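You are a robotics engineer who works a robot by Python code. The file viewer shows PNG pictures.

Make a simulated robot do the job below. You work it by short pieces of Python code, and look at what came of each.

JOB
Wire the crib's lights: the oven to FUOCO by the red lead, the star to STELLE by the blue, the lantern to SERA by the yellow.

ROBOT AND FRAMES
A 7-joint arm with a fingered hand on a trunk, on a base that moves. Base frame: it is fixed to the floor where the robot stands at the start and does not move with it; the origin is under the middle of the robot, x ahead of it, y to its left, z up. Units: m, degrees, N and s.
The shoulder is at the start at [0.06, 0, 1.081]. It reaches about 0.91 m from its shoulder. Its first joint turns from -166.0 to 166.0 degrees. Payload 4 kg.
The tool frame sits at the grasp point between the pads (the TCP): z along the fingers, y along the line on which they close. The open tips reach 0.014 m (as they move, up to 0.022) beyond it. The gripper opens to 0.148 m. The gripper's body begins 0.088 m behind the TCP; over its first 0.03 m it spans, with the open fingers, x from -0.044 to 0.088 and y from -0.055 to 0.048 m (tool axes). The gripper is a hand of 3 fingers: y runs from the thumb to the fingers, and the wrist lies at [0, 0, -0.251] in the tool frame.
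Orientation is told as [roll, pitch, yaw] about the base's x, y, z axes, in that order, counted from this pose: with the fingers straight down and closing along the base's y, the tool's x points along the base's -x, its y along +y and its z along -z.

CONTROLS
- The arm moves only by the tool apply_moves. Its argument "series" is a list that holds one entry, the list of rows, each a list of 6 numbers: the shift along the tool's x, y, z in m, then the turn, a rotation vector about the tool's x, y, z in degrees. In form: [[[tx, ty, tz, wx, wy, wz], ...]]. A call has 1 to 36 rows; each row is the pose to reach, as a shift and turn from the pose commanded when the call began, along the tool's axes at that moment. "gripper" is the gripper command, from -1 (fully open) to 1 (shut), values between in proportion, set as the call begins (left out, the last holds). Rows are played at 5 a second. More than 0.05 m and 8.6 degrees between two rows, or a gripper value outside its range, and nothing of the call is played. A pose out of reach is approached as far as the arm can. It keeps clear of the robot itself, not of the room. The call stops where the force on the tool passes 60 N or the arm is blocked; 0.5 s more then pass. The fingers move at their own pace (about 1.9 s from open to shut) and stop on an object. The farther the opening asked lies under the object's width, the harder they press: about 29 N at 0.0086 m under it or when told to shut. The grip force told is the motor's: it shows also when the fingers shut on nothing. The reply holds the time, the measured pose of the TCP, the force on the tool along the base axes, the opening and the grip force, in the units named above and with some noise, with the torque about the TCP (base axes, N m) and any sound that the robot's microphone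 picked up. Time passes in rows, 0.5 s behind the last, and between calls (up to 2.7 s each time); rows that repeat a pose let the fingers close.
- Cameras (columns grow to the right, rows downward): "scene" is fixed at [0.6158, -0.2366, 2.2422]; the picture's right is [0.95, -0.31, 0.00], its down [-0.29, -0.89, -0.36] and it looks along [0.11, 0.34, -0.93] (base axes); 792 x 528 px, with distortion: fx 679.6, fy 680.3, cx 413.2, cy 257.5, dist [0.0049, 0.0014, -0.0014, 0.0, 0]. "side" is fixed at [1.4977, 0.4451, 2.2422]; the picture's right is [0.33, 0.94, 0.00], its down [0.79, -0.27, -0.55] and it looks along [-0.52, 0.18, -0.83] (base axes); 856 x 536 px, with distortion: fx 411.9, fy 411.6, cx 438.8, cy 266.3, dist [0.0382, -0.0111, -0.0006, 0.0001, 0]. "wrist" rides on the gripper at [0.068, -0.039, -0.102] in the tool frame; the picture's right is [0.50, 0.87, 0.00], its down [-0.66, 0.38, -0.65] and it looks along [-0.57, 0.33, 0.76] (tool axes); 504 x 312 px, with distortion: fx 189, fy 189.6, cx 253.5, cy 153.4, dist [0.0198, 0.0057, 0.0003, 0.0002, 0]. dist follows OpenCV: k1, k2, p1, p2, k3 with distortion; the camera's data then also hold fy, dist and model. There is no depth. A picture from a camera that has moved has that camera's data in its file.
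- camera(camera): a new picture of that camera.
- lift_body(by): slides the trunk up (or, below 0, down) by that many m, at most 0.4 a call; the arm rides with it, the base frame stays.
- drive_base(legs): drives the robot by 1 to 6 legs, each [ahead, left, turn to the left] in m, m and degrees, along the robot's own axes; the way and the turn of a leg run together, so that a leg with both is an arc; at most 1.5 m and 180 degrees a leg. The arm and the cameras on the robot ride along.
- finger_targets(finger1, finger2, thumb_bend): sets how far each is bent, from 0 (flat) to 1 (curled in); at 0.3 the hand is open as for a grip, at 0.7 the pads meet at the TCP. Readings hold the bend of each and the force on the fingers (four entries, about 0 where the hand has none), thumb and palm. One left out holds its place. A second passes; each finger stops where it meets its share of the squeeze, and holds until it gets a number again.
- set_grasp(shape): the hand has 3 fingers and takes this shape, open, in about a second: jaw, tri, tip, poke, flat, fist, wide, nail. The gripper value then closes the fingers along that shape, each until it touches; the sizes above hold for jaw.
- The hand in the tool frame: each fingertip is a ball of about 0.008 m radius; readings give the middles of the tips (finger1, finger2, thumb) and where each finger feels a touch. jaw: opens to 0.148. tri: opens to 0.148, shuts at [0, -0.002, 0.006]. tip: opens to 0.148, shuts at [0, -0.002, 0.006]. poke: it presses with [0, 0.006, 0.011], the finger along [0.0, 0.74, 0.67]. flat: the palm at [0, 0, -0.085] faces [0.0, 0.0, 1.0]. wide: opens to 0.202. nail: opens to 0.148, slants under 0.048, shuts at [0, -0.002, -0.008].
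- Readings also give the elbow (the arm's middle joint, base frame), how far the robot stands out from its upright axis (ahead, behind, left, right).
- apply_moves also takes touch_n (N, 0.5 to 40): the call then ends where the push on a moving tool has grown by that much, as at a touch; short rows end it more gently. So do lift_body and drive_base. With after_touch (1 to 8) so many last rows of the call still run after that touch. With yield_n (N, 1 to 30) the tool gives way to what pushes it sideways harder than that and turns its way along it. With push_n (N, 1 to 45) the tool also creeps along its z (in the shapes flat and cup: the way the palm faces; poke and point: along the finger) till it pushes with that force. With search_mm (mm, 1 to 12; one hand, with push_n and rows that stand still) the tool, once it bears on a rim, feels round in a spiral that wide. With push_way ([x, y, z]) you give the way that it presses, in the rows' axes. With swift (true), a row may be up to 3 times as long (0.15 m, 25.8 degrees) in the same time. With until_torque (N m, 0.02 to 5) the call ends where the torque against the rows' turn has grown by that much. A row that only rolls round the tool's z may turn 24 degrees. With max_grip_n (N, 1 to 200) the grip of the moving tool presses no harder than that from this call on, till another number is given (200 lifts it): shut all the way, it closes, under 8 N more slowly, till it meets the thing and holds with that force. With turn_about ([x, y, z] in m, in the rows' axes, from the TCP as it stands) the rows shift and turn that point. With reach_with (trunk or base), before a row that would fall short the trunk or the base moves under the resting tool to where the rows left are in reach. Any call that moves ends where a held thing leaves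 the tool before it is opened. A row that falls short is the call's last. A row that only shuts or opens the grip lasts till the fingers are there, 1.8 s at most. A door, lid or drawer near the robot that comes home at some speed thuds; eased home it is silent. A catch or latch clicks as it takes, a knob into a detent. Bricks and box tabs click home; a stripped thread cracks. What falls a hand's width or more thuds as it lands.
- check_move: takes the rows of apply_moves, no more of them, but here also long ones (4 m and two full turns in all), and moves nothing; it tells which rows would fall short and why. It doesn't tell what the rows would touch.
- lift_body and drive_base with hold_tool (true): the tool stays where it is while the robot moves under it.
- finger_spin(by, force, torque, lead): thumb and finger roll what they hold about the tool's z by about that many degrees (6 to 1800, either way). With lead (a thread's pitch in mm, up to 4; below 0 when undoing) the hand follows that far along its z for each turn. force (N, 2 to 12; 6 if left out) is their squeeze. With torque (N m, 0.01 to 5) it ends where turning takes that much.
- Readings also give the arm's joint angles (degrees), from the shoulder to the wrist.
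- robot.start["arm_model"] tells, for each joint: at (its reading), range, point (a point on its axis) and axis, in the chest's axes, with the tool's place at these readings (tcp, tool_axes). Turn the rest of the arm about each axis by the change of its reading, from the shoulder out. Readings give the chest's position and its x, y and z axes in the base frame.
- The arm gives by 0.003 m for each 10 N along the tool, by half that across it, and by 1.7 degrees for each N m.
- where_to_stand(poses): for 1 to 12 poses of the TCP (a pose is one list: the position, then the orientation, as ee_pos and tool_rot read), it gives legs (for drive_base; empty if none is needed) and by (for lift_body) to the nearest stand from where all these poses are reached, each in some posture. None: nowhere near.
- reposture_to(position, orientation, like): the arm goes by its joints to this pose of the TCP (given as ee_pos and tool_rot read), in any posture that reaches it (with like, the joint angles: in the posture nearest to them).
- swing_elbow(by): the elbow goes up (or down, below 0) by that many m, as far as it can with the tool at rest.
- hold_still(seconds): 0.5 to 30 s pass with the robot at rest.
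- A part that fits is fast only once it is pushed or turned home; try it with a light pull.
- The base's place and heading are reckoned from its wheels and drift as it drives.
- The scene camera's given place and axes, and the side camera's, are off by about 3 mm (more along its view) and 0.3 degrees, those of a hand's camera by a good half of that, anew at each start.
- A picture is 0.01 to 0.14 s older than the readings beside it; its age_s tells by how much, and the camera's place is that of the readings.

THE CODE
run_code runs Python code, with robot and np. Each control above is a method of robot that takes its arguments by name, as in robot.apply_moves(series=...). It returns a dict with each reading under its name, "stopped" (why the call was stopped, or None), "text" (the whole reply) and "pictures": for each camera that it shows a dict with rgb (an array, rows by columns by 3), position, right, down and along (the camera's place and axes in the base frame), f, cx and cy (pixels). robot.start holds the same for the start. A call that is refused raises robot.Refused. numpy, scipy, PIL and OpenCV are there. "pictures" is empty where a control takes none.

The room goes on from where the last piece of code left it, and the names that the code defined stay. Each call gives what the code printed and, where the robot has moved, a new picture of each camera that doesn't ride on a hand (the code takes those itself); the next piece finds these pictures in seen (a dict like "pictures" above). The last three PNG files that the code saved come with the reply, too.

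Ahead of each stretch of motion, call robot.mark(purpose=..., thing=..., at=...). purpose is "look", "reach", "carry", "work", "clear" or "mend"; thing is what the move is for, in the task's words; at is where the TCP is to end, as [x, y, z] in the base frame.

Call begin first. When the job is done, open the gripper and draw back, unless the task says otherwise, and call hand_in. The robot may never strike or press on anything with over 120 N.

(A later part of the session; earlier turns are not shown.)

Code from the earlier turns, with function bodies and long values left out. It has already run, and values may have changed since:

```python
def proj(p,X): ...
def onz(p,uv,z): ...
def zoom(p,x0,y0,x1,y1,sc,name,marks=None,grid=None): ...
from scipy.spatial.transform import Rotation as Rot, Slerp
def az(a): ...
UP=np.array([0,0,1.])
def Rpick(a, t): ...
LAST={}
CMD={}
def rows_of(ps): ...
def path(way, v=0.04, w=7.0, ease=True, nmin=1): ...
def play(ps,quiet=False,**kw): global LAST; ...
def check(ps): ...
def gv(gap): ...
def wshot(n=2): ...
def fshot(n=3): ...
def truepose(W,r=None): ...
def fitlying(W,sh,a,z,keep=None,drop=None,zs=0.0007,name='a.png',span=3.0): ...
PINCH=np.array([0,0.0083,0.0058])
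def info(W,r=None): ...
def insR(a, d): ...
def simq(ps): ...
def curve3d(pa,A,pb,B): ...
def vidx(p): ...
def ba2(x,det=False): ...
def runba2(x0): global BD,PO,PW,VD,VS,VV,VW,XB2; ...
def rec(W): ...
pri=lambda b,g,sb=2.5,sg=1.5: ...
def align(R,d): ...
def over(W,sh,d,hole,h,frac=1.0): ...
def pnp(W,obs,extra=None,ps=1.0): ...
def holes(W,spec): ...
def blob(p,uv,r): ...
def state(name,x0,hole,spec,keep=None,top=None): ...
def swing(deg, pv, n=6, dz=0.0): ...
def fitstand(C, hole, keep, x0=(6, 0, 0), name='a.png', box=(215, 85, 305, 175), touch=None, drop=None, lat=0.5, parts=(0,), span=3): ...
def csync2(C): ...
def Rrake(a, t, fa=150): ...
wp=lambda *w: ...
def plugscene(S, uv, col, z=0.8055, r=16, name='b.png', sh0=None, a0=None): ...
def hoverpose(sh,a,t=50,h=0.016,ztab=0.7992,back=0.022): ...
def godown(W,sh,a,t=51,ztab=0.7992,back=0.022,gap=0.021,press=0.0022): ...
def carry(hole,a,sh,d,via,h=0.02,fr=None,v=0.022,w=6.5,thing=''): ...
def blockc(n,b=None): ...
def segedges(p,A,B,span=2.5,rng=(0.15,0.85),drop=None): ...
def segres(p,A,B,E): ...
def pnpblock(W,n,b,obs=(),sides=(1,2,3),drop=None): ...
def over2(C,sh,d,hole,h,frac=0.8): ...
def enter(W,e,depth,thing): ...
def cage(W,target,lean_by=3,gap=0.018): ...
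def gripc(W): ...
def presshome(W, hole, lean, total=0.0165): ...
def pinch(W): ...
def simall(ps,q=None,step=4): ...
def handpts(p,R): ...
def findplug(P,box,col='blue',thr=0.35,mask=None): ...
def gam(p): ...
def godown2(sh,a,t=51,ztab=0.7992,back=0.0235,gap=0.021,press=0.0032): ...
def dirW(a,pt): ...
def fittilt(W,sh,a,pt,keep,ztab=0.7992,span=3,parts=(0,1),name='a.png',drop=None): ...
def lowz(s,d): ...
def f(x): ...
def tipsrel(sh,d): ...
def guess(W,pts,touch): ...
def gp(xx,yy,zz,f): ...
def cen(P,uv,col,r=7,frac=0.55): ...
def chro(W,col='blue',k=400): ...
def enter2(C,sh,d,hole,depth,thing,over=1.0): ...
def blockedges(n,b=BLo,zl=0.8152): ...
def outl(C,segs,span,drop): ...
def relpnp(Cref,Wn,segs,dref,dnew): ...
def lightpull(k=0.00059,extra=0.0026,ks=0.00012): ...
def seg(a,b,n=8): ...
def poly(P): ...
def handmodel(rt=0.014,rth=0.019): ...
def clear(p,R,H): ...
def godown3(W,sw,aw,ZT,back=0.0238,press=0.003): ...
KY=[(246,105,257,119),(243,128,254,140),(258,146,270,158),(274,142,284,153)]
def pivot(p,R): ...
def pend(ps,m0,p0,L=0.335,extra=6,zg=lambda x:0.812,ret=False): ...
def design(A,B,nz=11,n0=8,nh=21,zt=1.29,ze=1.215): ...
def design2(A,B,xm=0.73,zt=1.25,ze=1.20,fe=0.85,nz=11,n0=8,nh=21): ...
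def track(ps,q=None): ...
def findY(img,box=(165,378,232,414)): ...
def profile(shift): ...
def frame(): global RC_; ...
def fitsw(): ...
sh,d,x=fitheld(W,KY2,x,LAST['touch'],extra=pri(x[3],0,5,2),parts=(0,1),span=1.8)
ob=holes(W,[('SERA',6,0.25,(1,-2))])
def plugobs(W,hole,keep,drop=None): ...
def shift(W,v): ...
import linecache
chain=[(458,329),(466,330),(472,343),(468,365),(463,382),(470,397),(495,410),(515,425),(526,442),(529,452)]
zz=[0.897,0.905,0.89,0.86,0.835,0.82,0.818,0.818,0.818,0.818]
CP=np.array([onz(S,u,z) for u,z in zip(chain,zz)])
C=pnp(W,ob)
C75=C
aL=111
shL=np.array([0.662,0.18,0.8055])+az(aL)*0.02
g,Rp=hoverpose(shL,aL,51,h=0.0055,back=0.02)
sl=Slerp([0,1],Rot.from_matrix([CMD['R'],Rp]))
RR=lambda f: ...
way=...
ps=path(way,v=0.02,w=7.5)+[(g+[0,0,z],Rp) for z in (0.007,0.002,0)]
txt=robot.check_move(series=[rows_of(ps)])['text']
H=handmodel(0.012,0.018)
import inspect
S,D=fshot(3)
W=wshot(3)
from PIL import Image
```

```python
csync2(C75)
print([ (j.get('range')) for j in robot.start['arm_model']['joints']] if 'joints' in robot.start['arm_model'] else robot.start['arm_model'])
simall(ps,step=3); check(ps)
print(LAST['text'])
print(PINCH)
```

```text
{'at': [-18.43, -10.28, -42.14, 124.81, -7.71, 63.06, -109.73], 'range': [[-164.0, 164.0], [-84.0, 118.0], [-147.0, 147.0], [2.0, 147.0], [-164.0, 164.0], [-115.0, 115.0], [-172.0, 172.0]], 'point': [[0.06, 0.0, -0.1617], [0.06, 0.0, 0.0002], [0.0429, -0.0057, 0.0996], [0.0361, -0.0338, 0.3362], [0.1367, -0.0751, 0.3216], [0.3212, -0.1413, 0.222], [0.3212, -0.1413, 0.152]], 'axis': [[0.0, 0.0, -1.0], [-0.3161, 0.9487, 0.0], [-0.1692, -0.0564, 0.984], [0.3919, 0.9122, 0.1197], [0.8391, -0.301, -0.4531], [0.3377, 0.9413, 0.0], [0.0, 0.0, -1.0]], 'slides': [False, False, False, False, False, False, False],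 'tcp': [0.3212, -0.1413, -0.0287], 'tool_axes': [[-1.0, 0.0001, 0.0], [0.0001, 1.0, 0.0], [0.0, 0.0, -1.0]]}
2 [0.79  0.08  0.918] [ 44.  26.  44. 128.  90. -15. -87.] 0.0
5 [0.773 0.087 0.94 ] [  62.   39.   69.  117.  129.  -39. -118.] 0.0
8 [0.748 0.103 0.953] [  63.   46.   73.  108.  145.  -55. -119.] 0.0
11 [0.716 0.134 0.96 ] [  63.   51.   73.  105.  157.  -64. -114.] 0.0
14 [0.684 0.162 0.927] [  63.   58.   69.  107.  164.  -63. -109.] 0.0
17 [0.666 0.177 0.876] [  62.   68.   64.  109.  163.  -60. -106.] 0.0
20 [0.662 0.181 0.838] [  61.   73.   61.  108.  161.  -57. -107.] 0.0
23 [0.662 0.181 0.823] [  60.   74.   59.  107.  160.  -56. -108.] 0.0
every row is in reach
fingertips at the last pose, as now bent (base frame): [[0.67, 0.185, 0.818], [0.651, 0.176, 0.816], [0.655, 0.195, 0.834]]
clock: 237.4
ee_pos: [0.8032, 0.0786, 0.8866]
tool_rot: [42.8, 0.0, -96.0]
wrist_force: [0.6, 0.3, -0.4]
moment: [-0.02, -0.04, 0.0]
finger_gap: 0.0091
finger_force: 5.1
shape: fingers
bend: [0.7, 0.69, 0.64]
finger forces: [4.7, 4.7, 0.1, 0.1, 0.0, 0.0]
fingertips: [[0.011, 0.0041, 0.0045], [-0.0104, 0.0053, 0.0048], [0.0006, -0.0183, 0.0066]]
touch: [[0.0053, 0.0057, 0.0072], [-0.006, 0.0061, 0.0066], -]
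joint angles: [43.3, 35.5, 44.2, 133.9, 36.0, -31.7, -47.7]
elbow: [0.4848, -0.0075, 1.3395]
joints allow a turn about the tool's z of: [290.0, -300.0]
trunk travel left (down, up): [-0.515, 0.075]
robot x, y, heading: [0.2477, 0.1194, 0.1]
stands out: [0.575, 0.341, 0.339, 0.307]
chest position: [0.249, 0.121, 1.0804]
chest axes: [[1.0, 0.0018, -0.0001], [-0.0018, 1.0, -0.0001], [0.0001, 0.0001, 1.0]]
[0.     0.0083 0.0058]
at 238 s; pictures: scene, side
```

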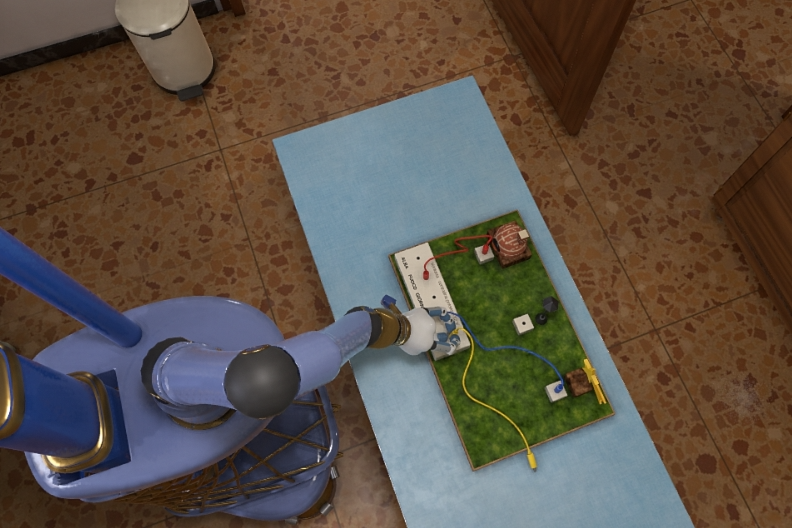

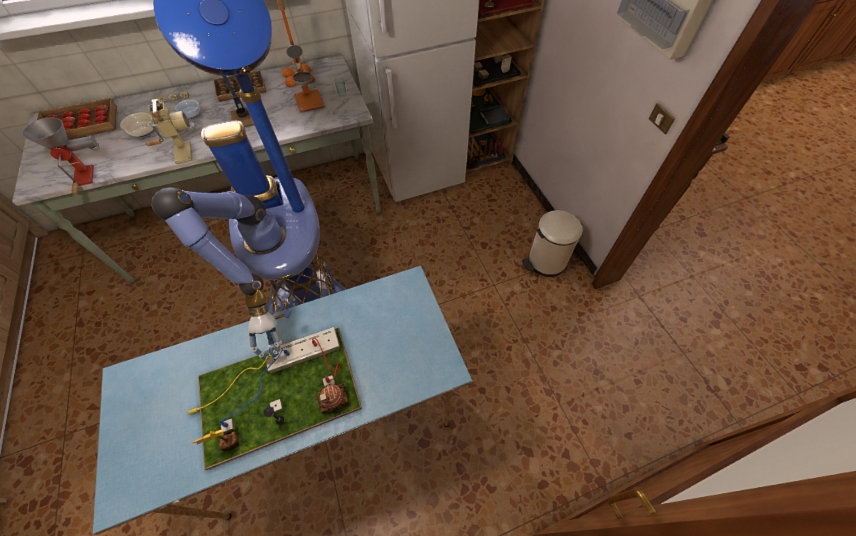

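```python
csync2(C75)
robot.mark(purpose='mend',thing='yellow lead: lay the crooked plug down to grip it anew',at=[float(v) for v in g])
r=play(ps); print(r['text'])
W=wshot(3); S,D=fshot(3)
zoom(gam(W),150,40,350,220,6,'a.png',grid=10)
zoom(S,370,270,600,490,5,'b.png',grid=10)
```

```text
stopped: None | clock: 243.4 | ee_pos: [0.6613, 0.1811, 0.8229] | tool_rot: [-51.0, 0.3, -158.9] | wrist_force: [-0.1, 0.3, 0.6] | moment: [-0.02, 0.01, 0.0] | finger_gap: 0.0092 | finger_force: 4.7 | bend: [0.7, 0.69, 0.64] | finger forces: [5.0, 5.2, 0.0, 0.1, 0.1, 0.1] | fingertips: [[0.011, 0.0041, 0.0045], [-0.0104, 0.0053, 0.0048], [0.0006, -0.0183, 0.0066]] | joint angles: [12.9, 50.4, -4.2, 107.4, 45.5, 68.0, 16.7]
  + touch [[0.005, 0.0059, 0.008], [-0.0055, 0.0071, 0.0076], None]
  + joints allow a turn about the tool's z of [170.0, -280.0]
clock: 243.4
ee_pos: [0.6613, 0.1811, 0.8229]
tool_rot: [-51.0, 0.3, -158.9]
wrist_force: [-0.1, 0.3, 0.6]
moment: [-0.02, 0.01, 0.0]
finger_gap: 0.0092
finger_force: 4.7
shape: fingers
bend: [0.7, 0.69, 0.64]
finger forces: [5.0, 5.2, 0.0, 0.1, 0.1, 0.1]
fingertips: [[0.011, 0.0041, 0.0045], [-0.0104, 0.0053, 0.0048], [0.0006, -0.0183, 0.0066]]
touch: [[0.005, 0.0059, 0.008], [-0.0055, 0.0071, 0.0076], -]
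joint angles: [12.9, 50.4, -4.2, 107.4, 45.5, 68.0, 16.7]
elbow: [0.5865, 0.0546, 1.2685]
joints allow a turn about the tool's z of: [170.0, -280.0]
trunk travel left (down, up): [-0.515, 0.075]
robot x, y, heading: [0.2477, 0.1194, 0.1]
stands out: [0.541, 0.341, 0.339, 0.307]
chest position: [0.249, 0.121, 1.08]
chest axes: [[1.0, 0.0018, -0.0001], [-0.0018, 1.0, 0.0], [0.0001, 0.0, 1.0]]
at 243 s; pictures: scene, side, a.png, b.png
```

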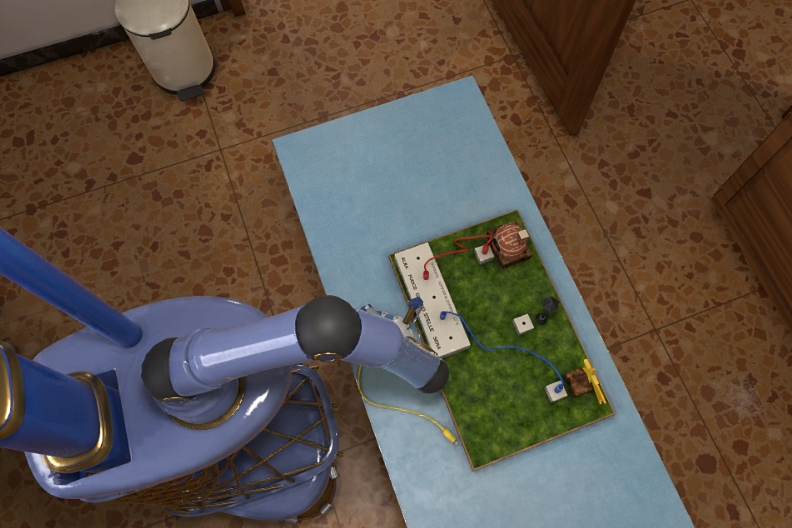

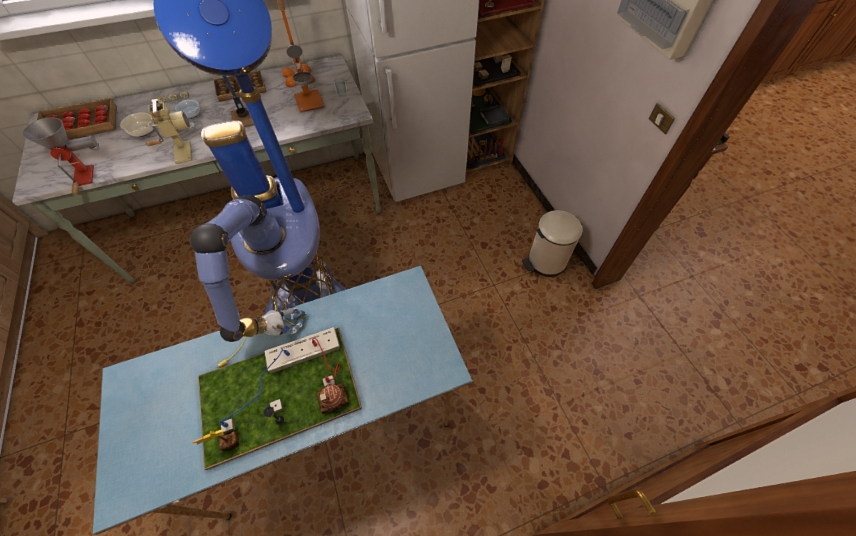

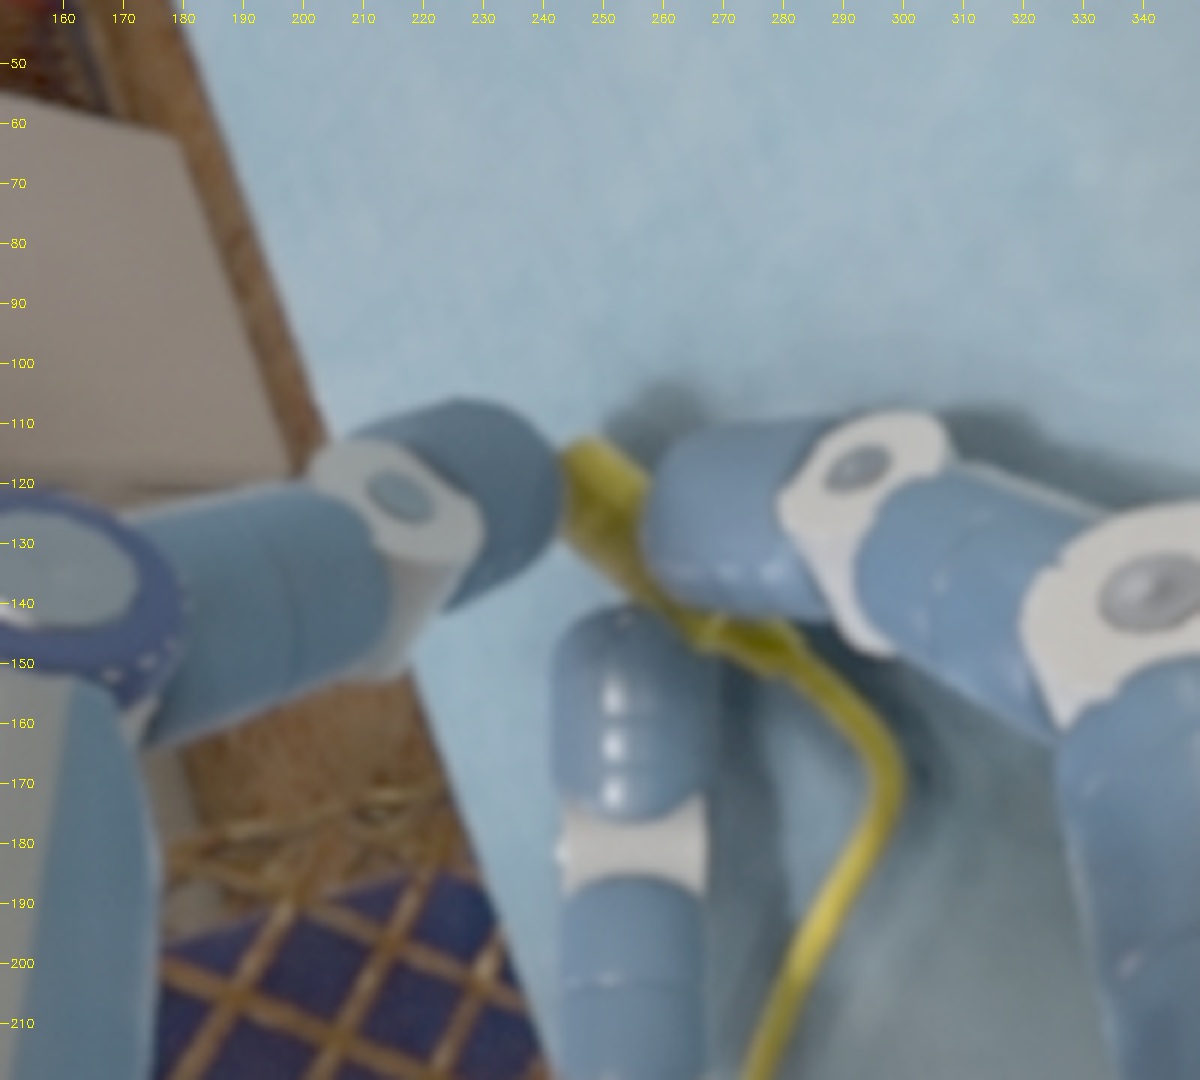

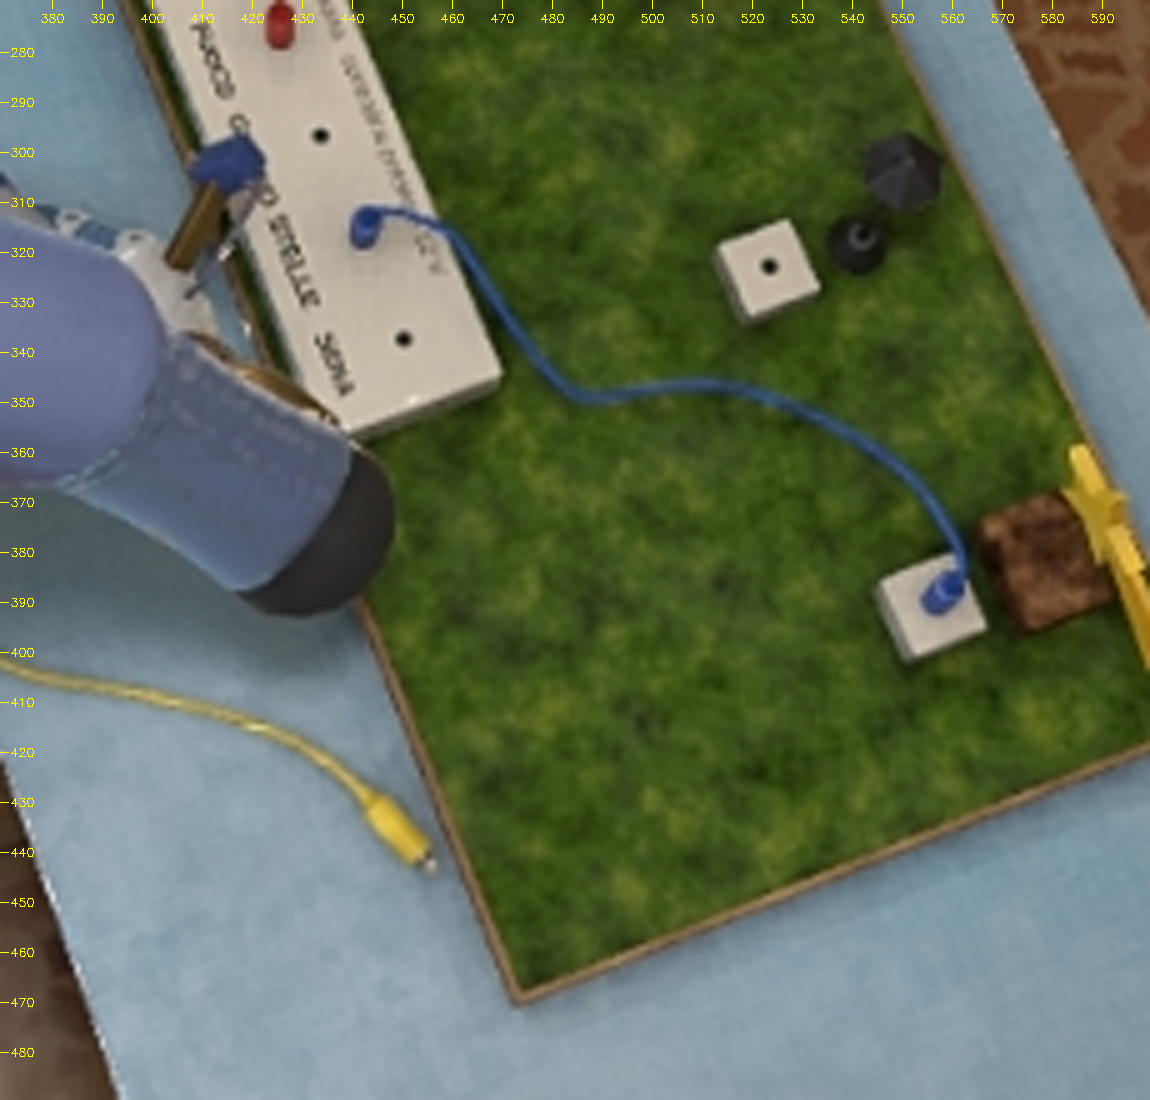

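```python
W76,S76,D76=W,S,D
zoom(gam(S),330,290,480,460,7,'a.png',grid=10)
zoom(gam(D),190,280,320,390,9,'b.png',grid=10)
Image.fromarray(gam(W)['rgb']).resize((1512,936),Image.LANCZOS).save('w.png')
for uv in [(358,370),(360,385),(368,399),(385,406),(420,414),(443,430),(456,443)]: print(uv,onz(S,uv,0.802).round(3))
print('table edge',[onz(S,uv,0.7992).round(3) for uv in [(370,422),(393,489)]])
```

```text
(358, 370) [0.604 0.084 0.802]
(360, 385) [0.599 0.052 0.802]
(368, 399) [0.606 0.019 0.802]
(385, 406) [ 0.636 -0.006  0.802]
(420, 414) [ 0.7   -0.045  0.802]
(443, 430) [ 0.735 -0.091  0.802]
(456, 443) [ 0.752 -0.123  0.802]
table edge [array([ 0.597, -0.028,  0.799]), array([ 0.602, -0.168,  0.799])]
at 243 s; pictures: a.png, b.png, w.png
```

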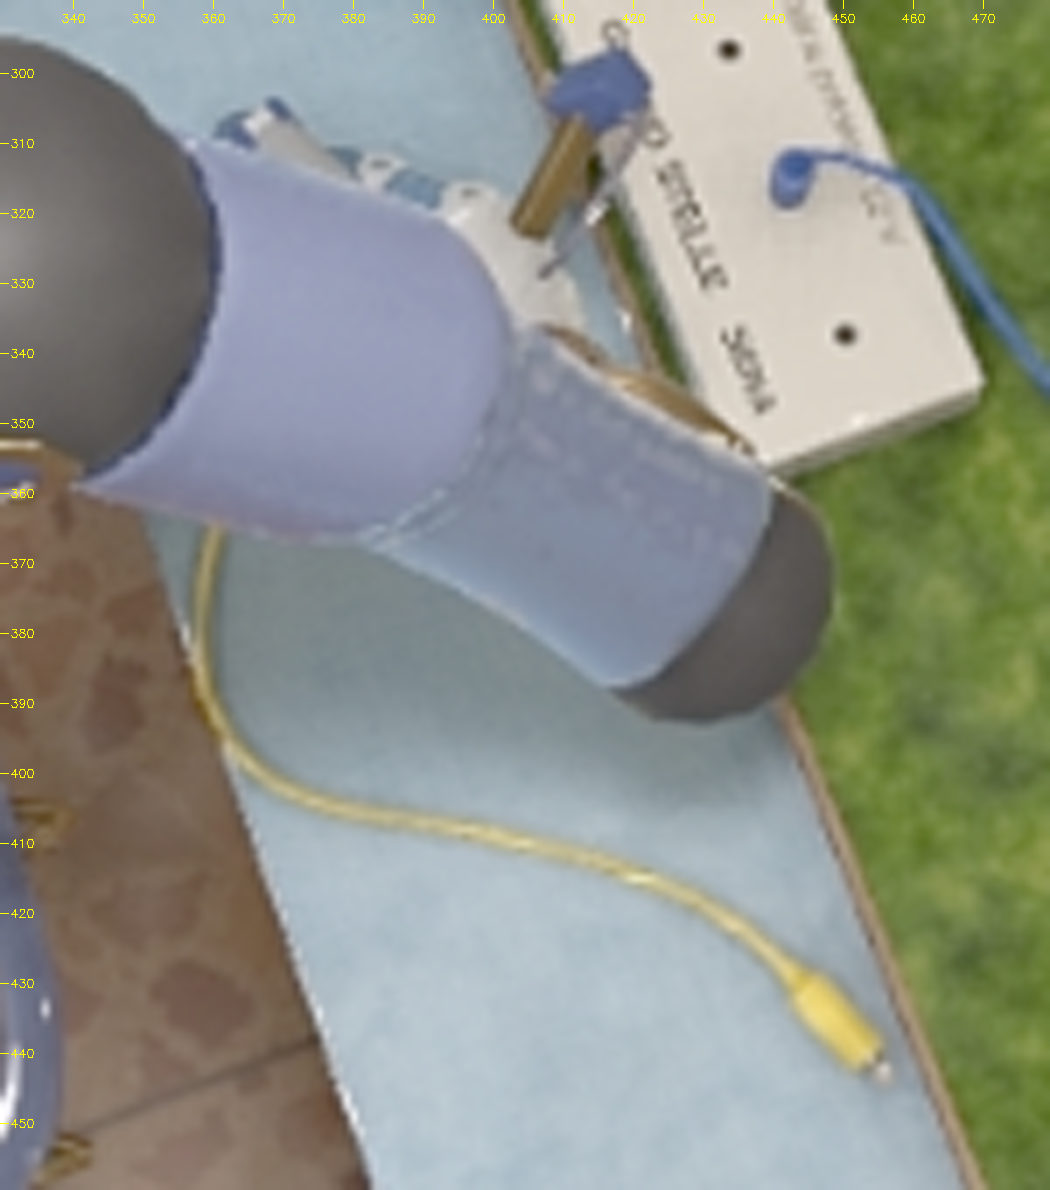

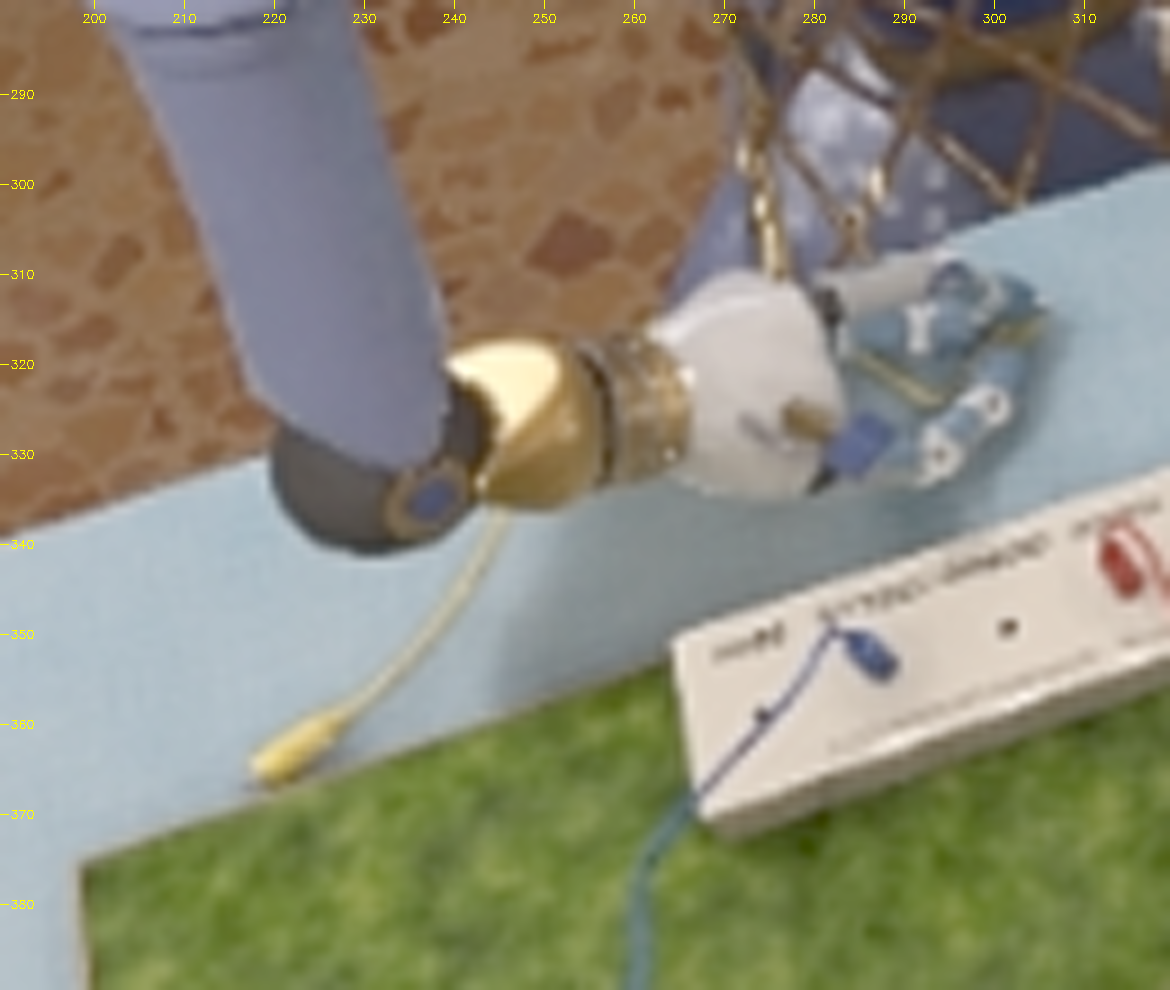

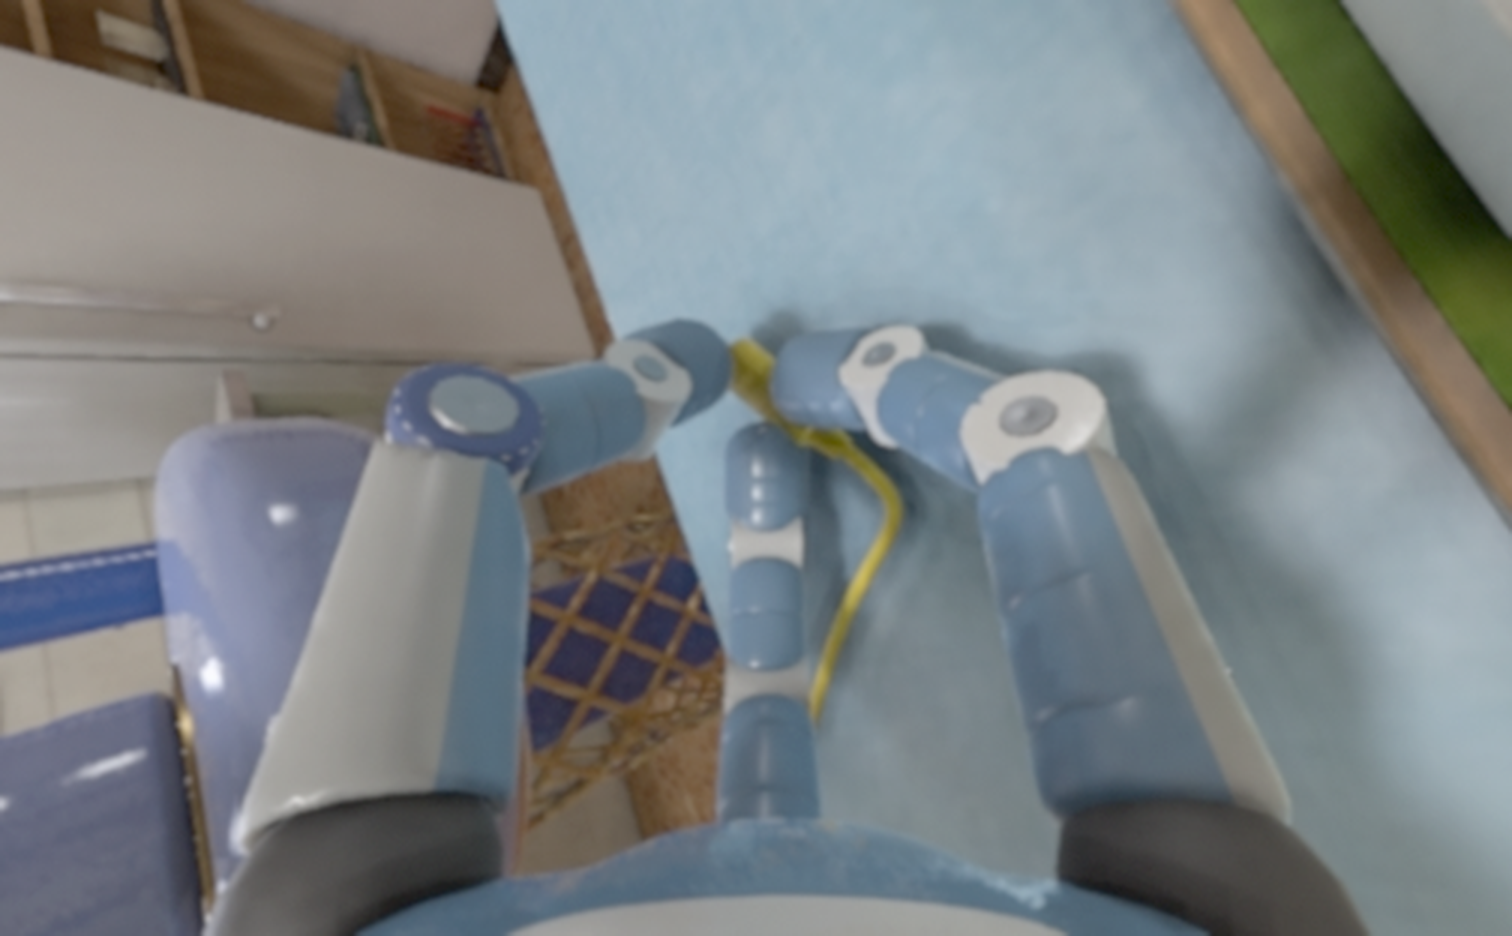

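```python
csync2(W76); p0=CMD['p'].copy(); Rp=CMD['R'].copy()
robot.mark(purpose='mend',thing='yellow plug: set it on the table to grip it anew',at=[float(v) for v in p0-[0,0,0.006]])
r=play([(p0-[0,0,z],Rp) for z in (0.003,0.0055)])
r=play([(p0-[0,0,z],Rp) for z in (0.006,0.006,0.006)],gripper=gv(0.024))
W=wshot(4); S,D=fshot(3); info(W)
zoom(gam(W),170,50,350,220,6,'a.png',grid=10)
zoom(gam(S),330,290,480,460,6,'b.png',grid=10)
```

```text
stopped: None | clock: 244.0 | ee_pos: [0.6614, 0.1785, 0.8189] | tool_rot: [-51.0, 0.4, -158.9] | wrist_force: [0.1, 0.3, 1.4] | moment: [-0.02, 0.0, -0.01] | finger_gap: 0.0091 | finger_force: 5.5 | bend: [0.7, 0.69, 0.64] | finger forces: [5.4, 5.3, 0.0, 0.0, 0.1, 0.1] | fingertips: [[0.0094, 0.0029, 0.004], [-0.0104, 0.0045, 0.0046], [0.0006, -0.0183, 0.0066]] | joint angles: [13.0, 51.1, -4.2, 107.2, 45.6, 67.7, 16.3]
  + touch [[0.0053, 0.0065, 0.0073], [-0.0048, 0.0082, 0.0071], None]
  + joints allow a turn about the tool's z of [170.0, -270.0]
stopped: None | clock: 245.3 | ee_pos: [0.6619, 0.1789, 0.8167] | tool_rot: [-50.9, 0.4, -158.8] | wrist_force: [-0.5, 0.5, 0.2] | moment: [-0.02, -0.01, 0.01] | finger_gap: 0.0233 | finger_force: 0.0 | bend: [0.68, 0.68, 0.63] | finger forces: [0.4, 0.2, 0.0, 0.0, 0.0, 0.0] | fingertips: [[0.0128, 0.0052, 0.004], [-0.0137, 0.0062, 0.0027], [0.0006, -0.0196, 0.0053]] | joint angles: [13.0, 51.2, -4.2, 107.1, 45.6, 67.6, 16.2]
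  + mean force [0.12, -0.09, 0.25]
  + touch [[0.0062, 0.0068, 0.0042], None, None]
  + joints allow a turn about the tool's z of [170.0, -270.0]
cam tool [0.6595 0.181  0.8171] [ -51.01    0.59 -159.06] tips [[0.6716, 0.1854, 0.8107], [0.6474, 0.1744, 0.8105], [0.654, 0.1965, 0.8291]]
touch world [[0.6657, 0.1823, 0.8093], None, None]
at 245 s; pictures: scene, side, a.png, b.png
```

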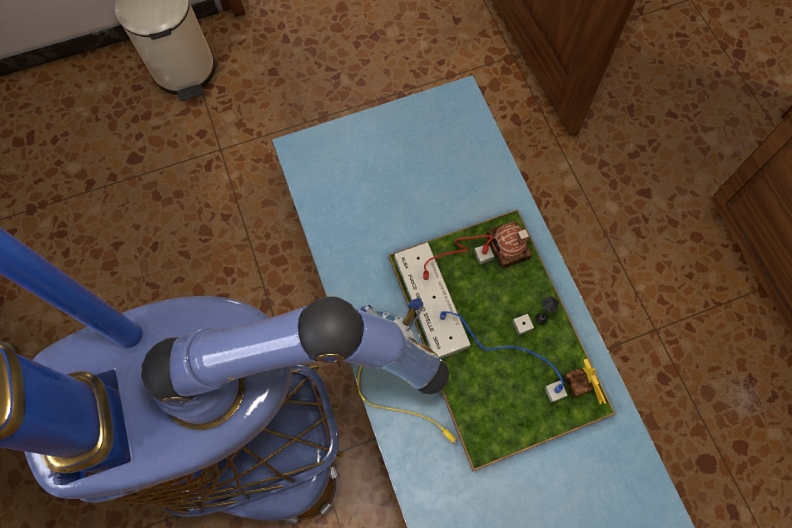

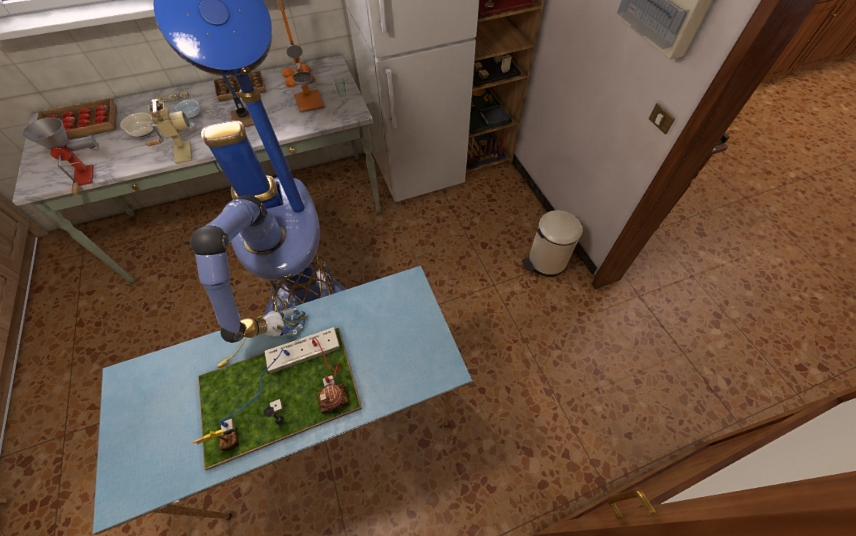

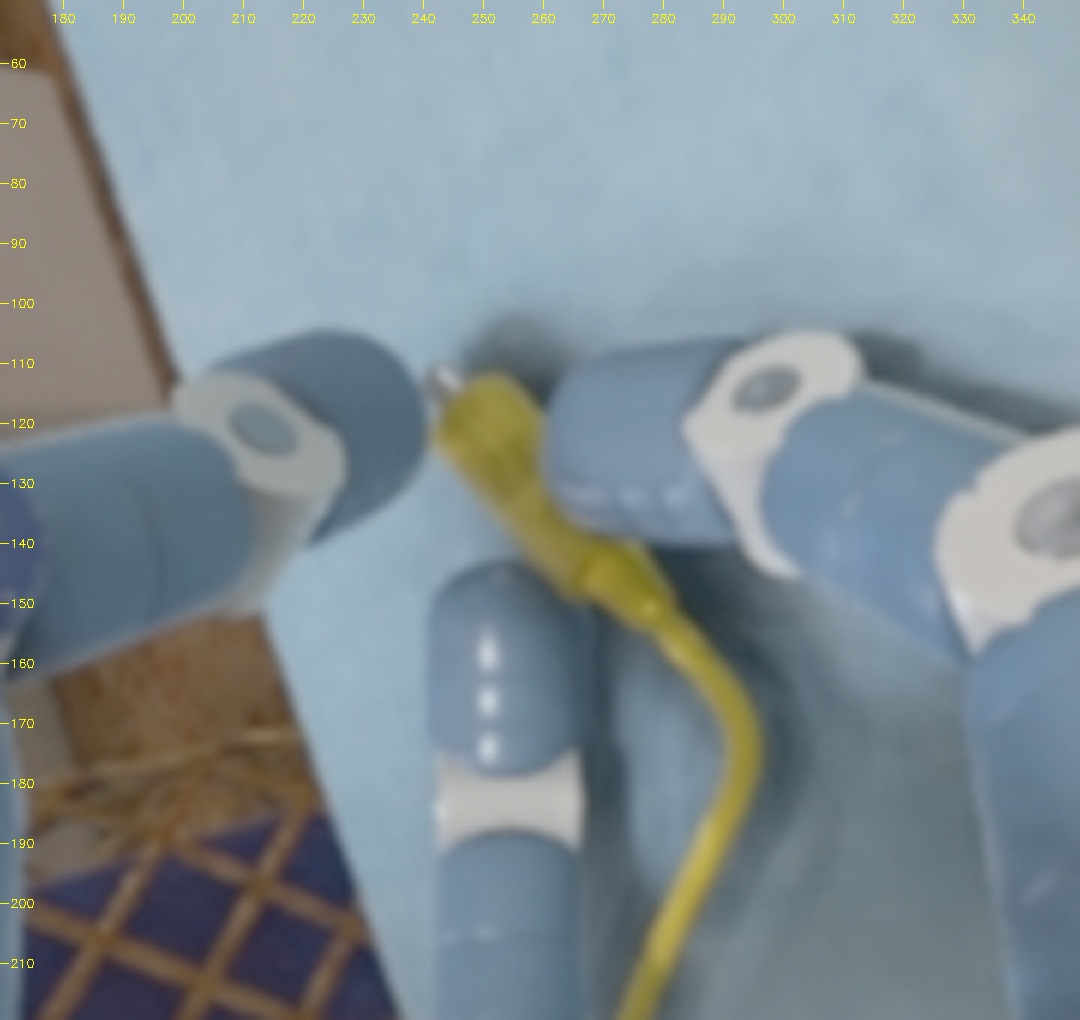

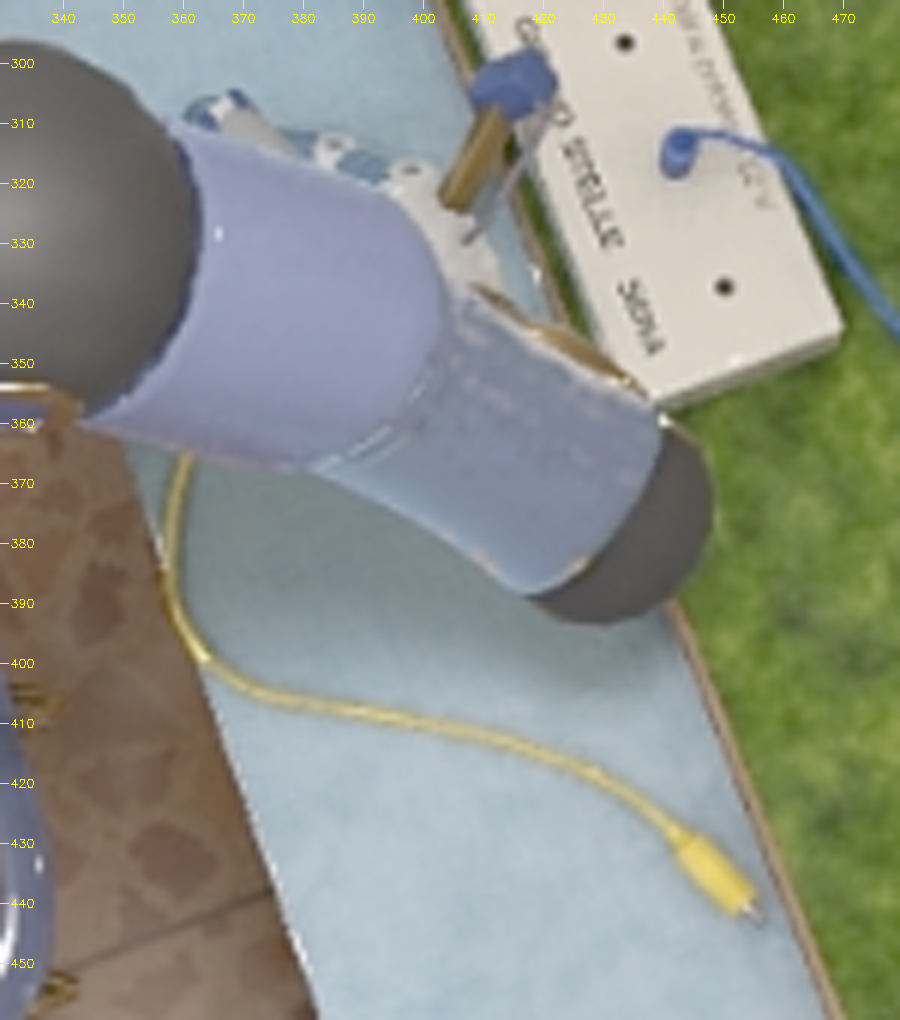

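```python
W77=W; W78=wshot(5)
print('diff',np.abs(W78['rgb'][100:180,235:300].astype(float)-W77['rgb'][100:180,235:300]).mean())
W=W78
s0=onz(W,(248,118),0.8056); r0=onz(W,(270,144),0.8056); print(s0,r0,np.linalg.norm(s0-r0),np.degrees(np.arctan2(*(s0-r0)[[1,0]])))
keep=[(238,105,259,118),(238,118,256,142),(266,140,283,158)]
sw,aw=fitlying(W,s0,np.degrees(np.arctan2(*(s0-r0)[[1,0]])),0.7992+0.0062,keep=keep,zs=0.0002,name='a.png')
st,at,pt=fittilt(W,sw,aw,0,keep,name='b.png')
print(KY)
```

```text
diff 1.8280128205128205
[0.65002451 0.2029316  0.8056    ] [0.66096183 0.17729082 0.8056    ] 0.027876056967934618 113.10113204251881
lying [650.3 202.5 805.4 114. ] 0.38 40
tilted [652.1 201.  807.1 117.3   4.3] sd [1.5 1.1 1.6 2.4 4.2] cost 5.28 57
[(246, 105, 257, 119), (243, 128, 254, 140), (258, 146, 270, 158), (274, 142, 284, 153)]
at 245 s; pictures: a.png, b.png
```

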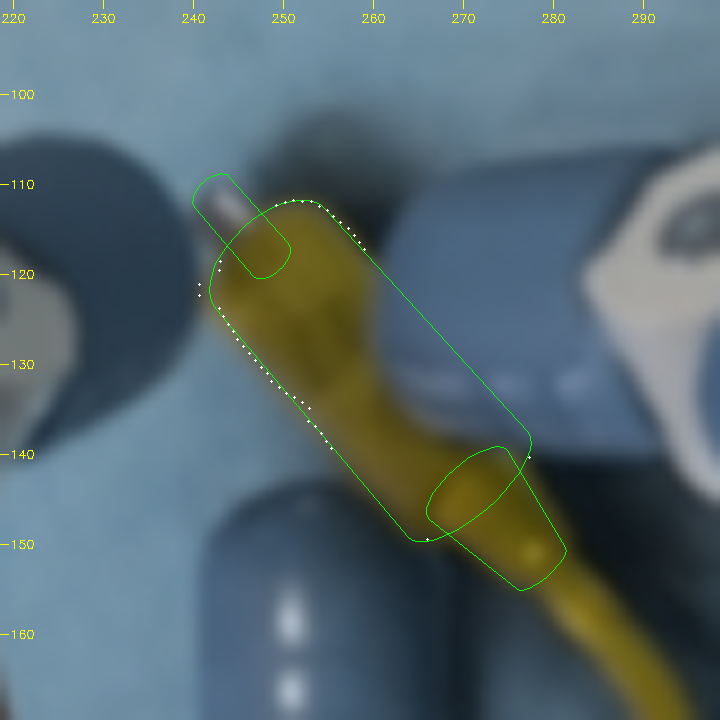

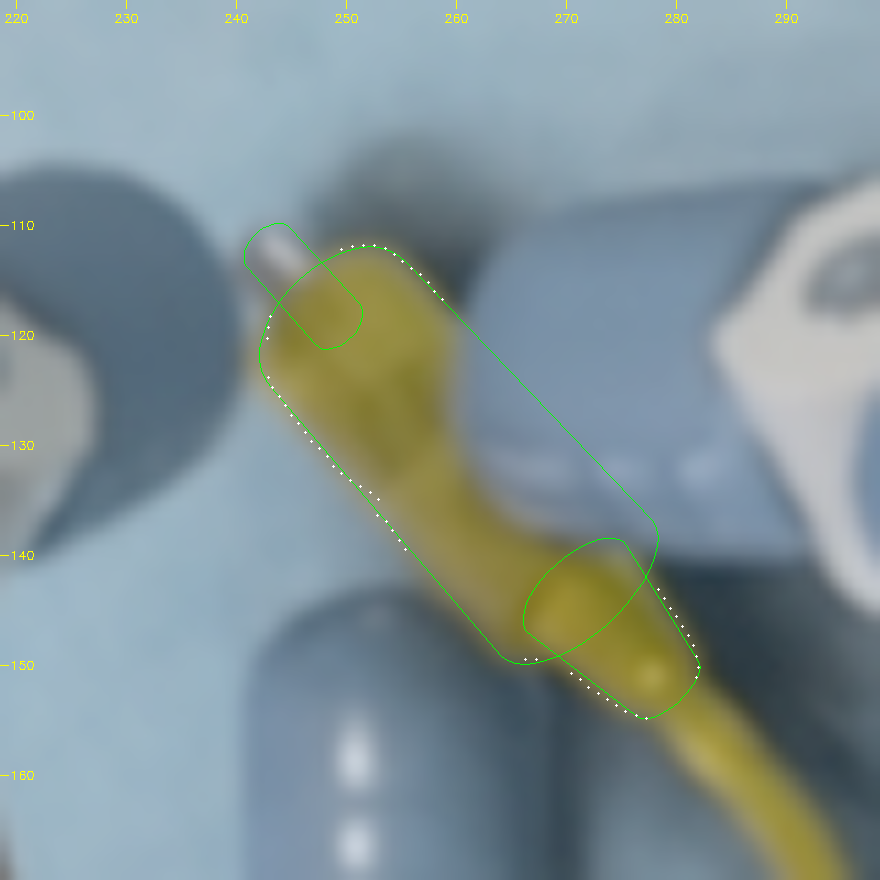

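```python
csync2(W78); tips=info(W78); m=tips[:2].mean(0)
sw2=(sw+st)/2; a2=114.0
tgt=sw2-az(a2)*0.0233; tgt[2]=0.7992+0.008-0.0007
Rn=Rpick(a2-1,51); mt=np.mean(LAST['fingertips'][:2],0); gp=tgt-Rn@mt
print('move',((tgt-m)*1000).round(1), gp-CMD['p'])
robot.mark(purpose='reach',thing='yellow plug',at=[float(v) for v in gp])
p0=CMD['p'].copy(); Rm=Slerp([0,1],Rot.from_matrix([CMD['R'],Rn]))([0.6]).as_matrix()[0]
r=play([(p0+(gp-p0)*0.55,Rm),(gp,Rn),(gp,Rn),(gp,Rn)],touch_n=10)
W=wshot(4); info(W)
zoom(gam(W),200,80,320,180,9,'a.png',grid=10)
```

```text
cam tool [0.6595 0.181  0.8171] [ -51.01    0.59 -159.06] tips [[0.6716, 0.1854, 0.8107], [0.6474, 0.1744, 0.8105], [0.654, 0.1965, 0.8291]]
touch world [[0.6657, 0.1823, 0.8093], None, None]
move [ 1.2  0.5 -4.1] [ 0.00122615  0.00053816 -0.0041103 ]
stopped: None | clock: 246.6 | ee_pos: [0.6619, 0.1804, 0.815] | tool_rot: [-50.9, -0.2, -156.7] | wrist_force: [0.0, -1.4, 4.2] | moment: [-0.03, 0.03, -0.02] | finger_gap: 0.0219 | finger_force: 0.2 | bend: [0.68, 0.68, 0.63] | finger forces: [1.8, 3.4, 0.0, 0.0, 0.1, 0.0] | fingertips: [[0.0131, 0.0032, 0.0042], [-0.0136, 0.0048, 0.0044], [0.0006, -0.0196, 0.0053]] | joint angles: [12.0, 52.4, -4.3, 104.9, 44.0, 68.8, 17.3]
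  + mean force [-0.27, -1.59, 3.57]
  + touch [[0.009, 0.0083, 0.0074], [-0.0123, 0.0088, 0.0083], None]
  + joints allow a turn about the tool's z of [170.0, -270.0]
cam tool [0.6615 0.1812 0.8132] [ -50.85   -0.2  -156.78] tips [[0.673, 0.1875, 0.8081], [0.6488, 0.1762, 0.8068], [0.6556, 0.1966, 0.8251]]
touch world [[0.6695, 0.1852, 0.8021], [0.6498, 0.1772, 0.8012], None]
at 247 s; pictures: scene, side, a.png
```

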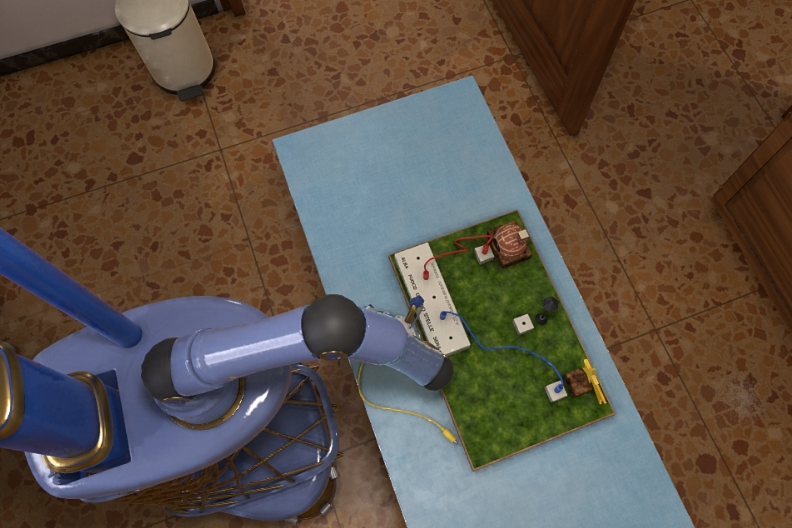

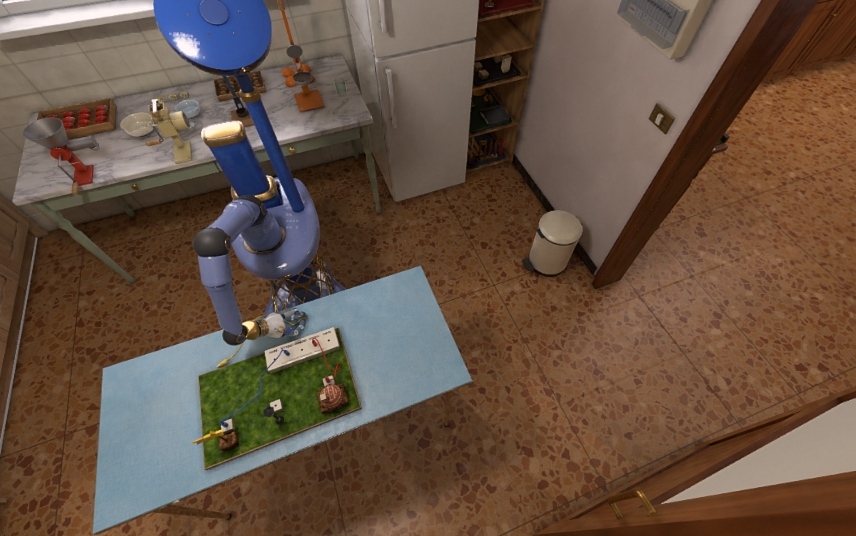

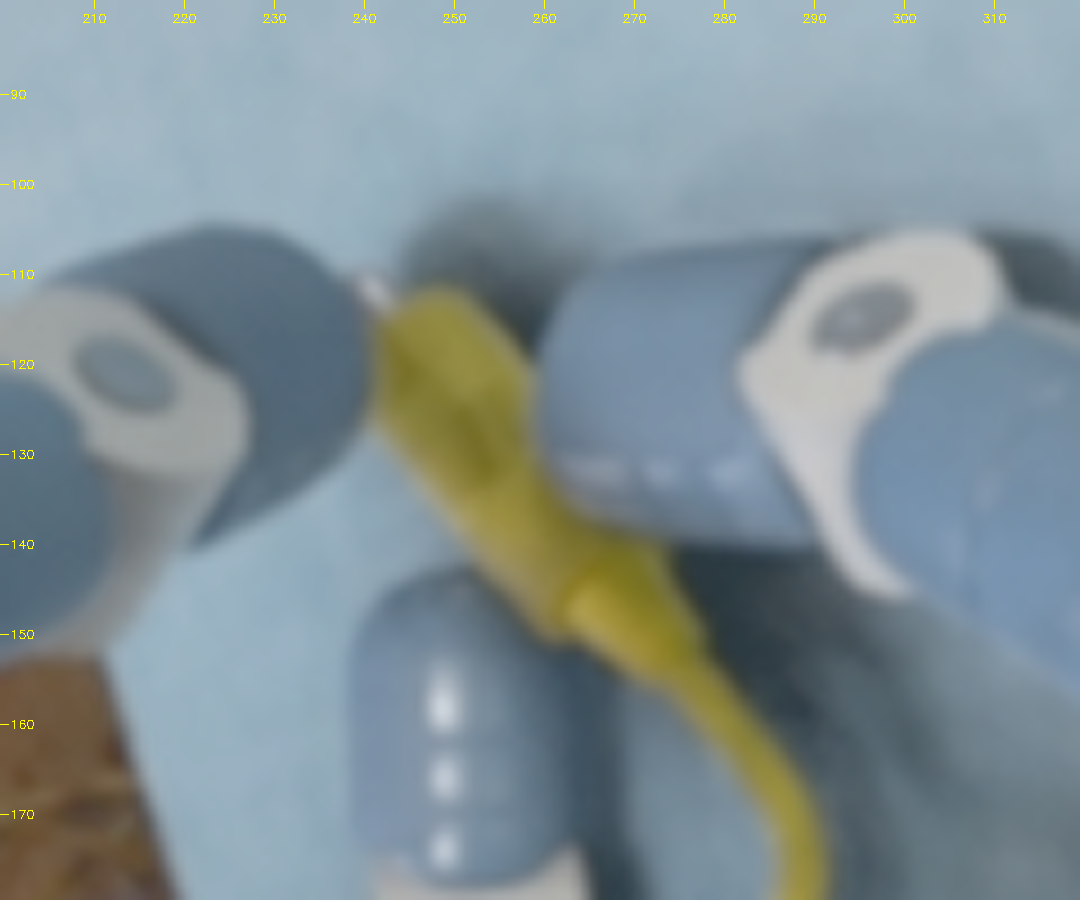

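```python
W79=W
keep=[(244,105,258,120),(242,126,254,141),(256,144,280,158),(272,141,280,153)]
sw,aw=fitlying(W,sw,114,0.7992+0.0062,keep=keep,zs=0.0002,name='a.png')
st,at,pt=fittilt(W,sw,aw,2,keep,name='b.png')
tips=info(W)
for s_,d_ in [(sw,az(aw)),(st,dirW(at,pt))]:
    for t in tips:
        v=t-s_; l=np.cross(UP,d_); l/=np.linalg.norm(l); n=np.cross(d_,l); print('along',round(-v@d_*1000,1),'lat',round(v@l*1000,1),'up',round(v@n*1000,1),end=' | ')
    print()
```

```text
lying [652.  202.2 805.4 114. ] 0.23 46
tilted [653.  200.9 806.1 119.4   7.3] sd [1.2 0.8 1.2 1.8 2.7] cost 5.01 67
cam tool [0.6615 0.1812 0.8132] [ -50.85   -0.2  -156.78] tips [[0.673, 0.1875, 0.8081], [0.6488, 0.1762, 0.8068], [0.6556, 0.1966, 0.8251]]
touch world [[0.6695, 0.1852, 0.8021], [0.6498, 0.1772, 0.8012], None]
along 21.9 lat -13.2 up 2.7 | along 22.4 lat 13.5 up 1.4 | along 6.5 lat -1.0 up 19.7 | 
along 21.6 lat -10.8 up -0.7 | along 19.4 lat 15.9 up -1.7 | along 7.4 lat -0.1 up 18.2 |
at 247 s; pictures: a.png, b.png
```

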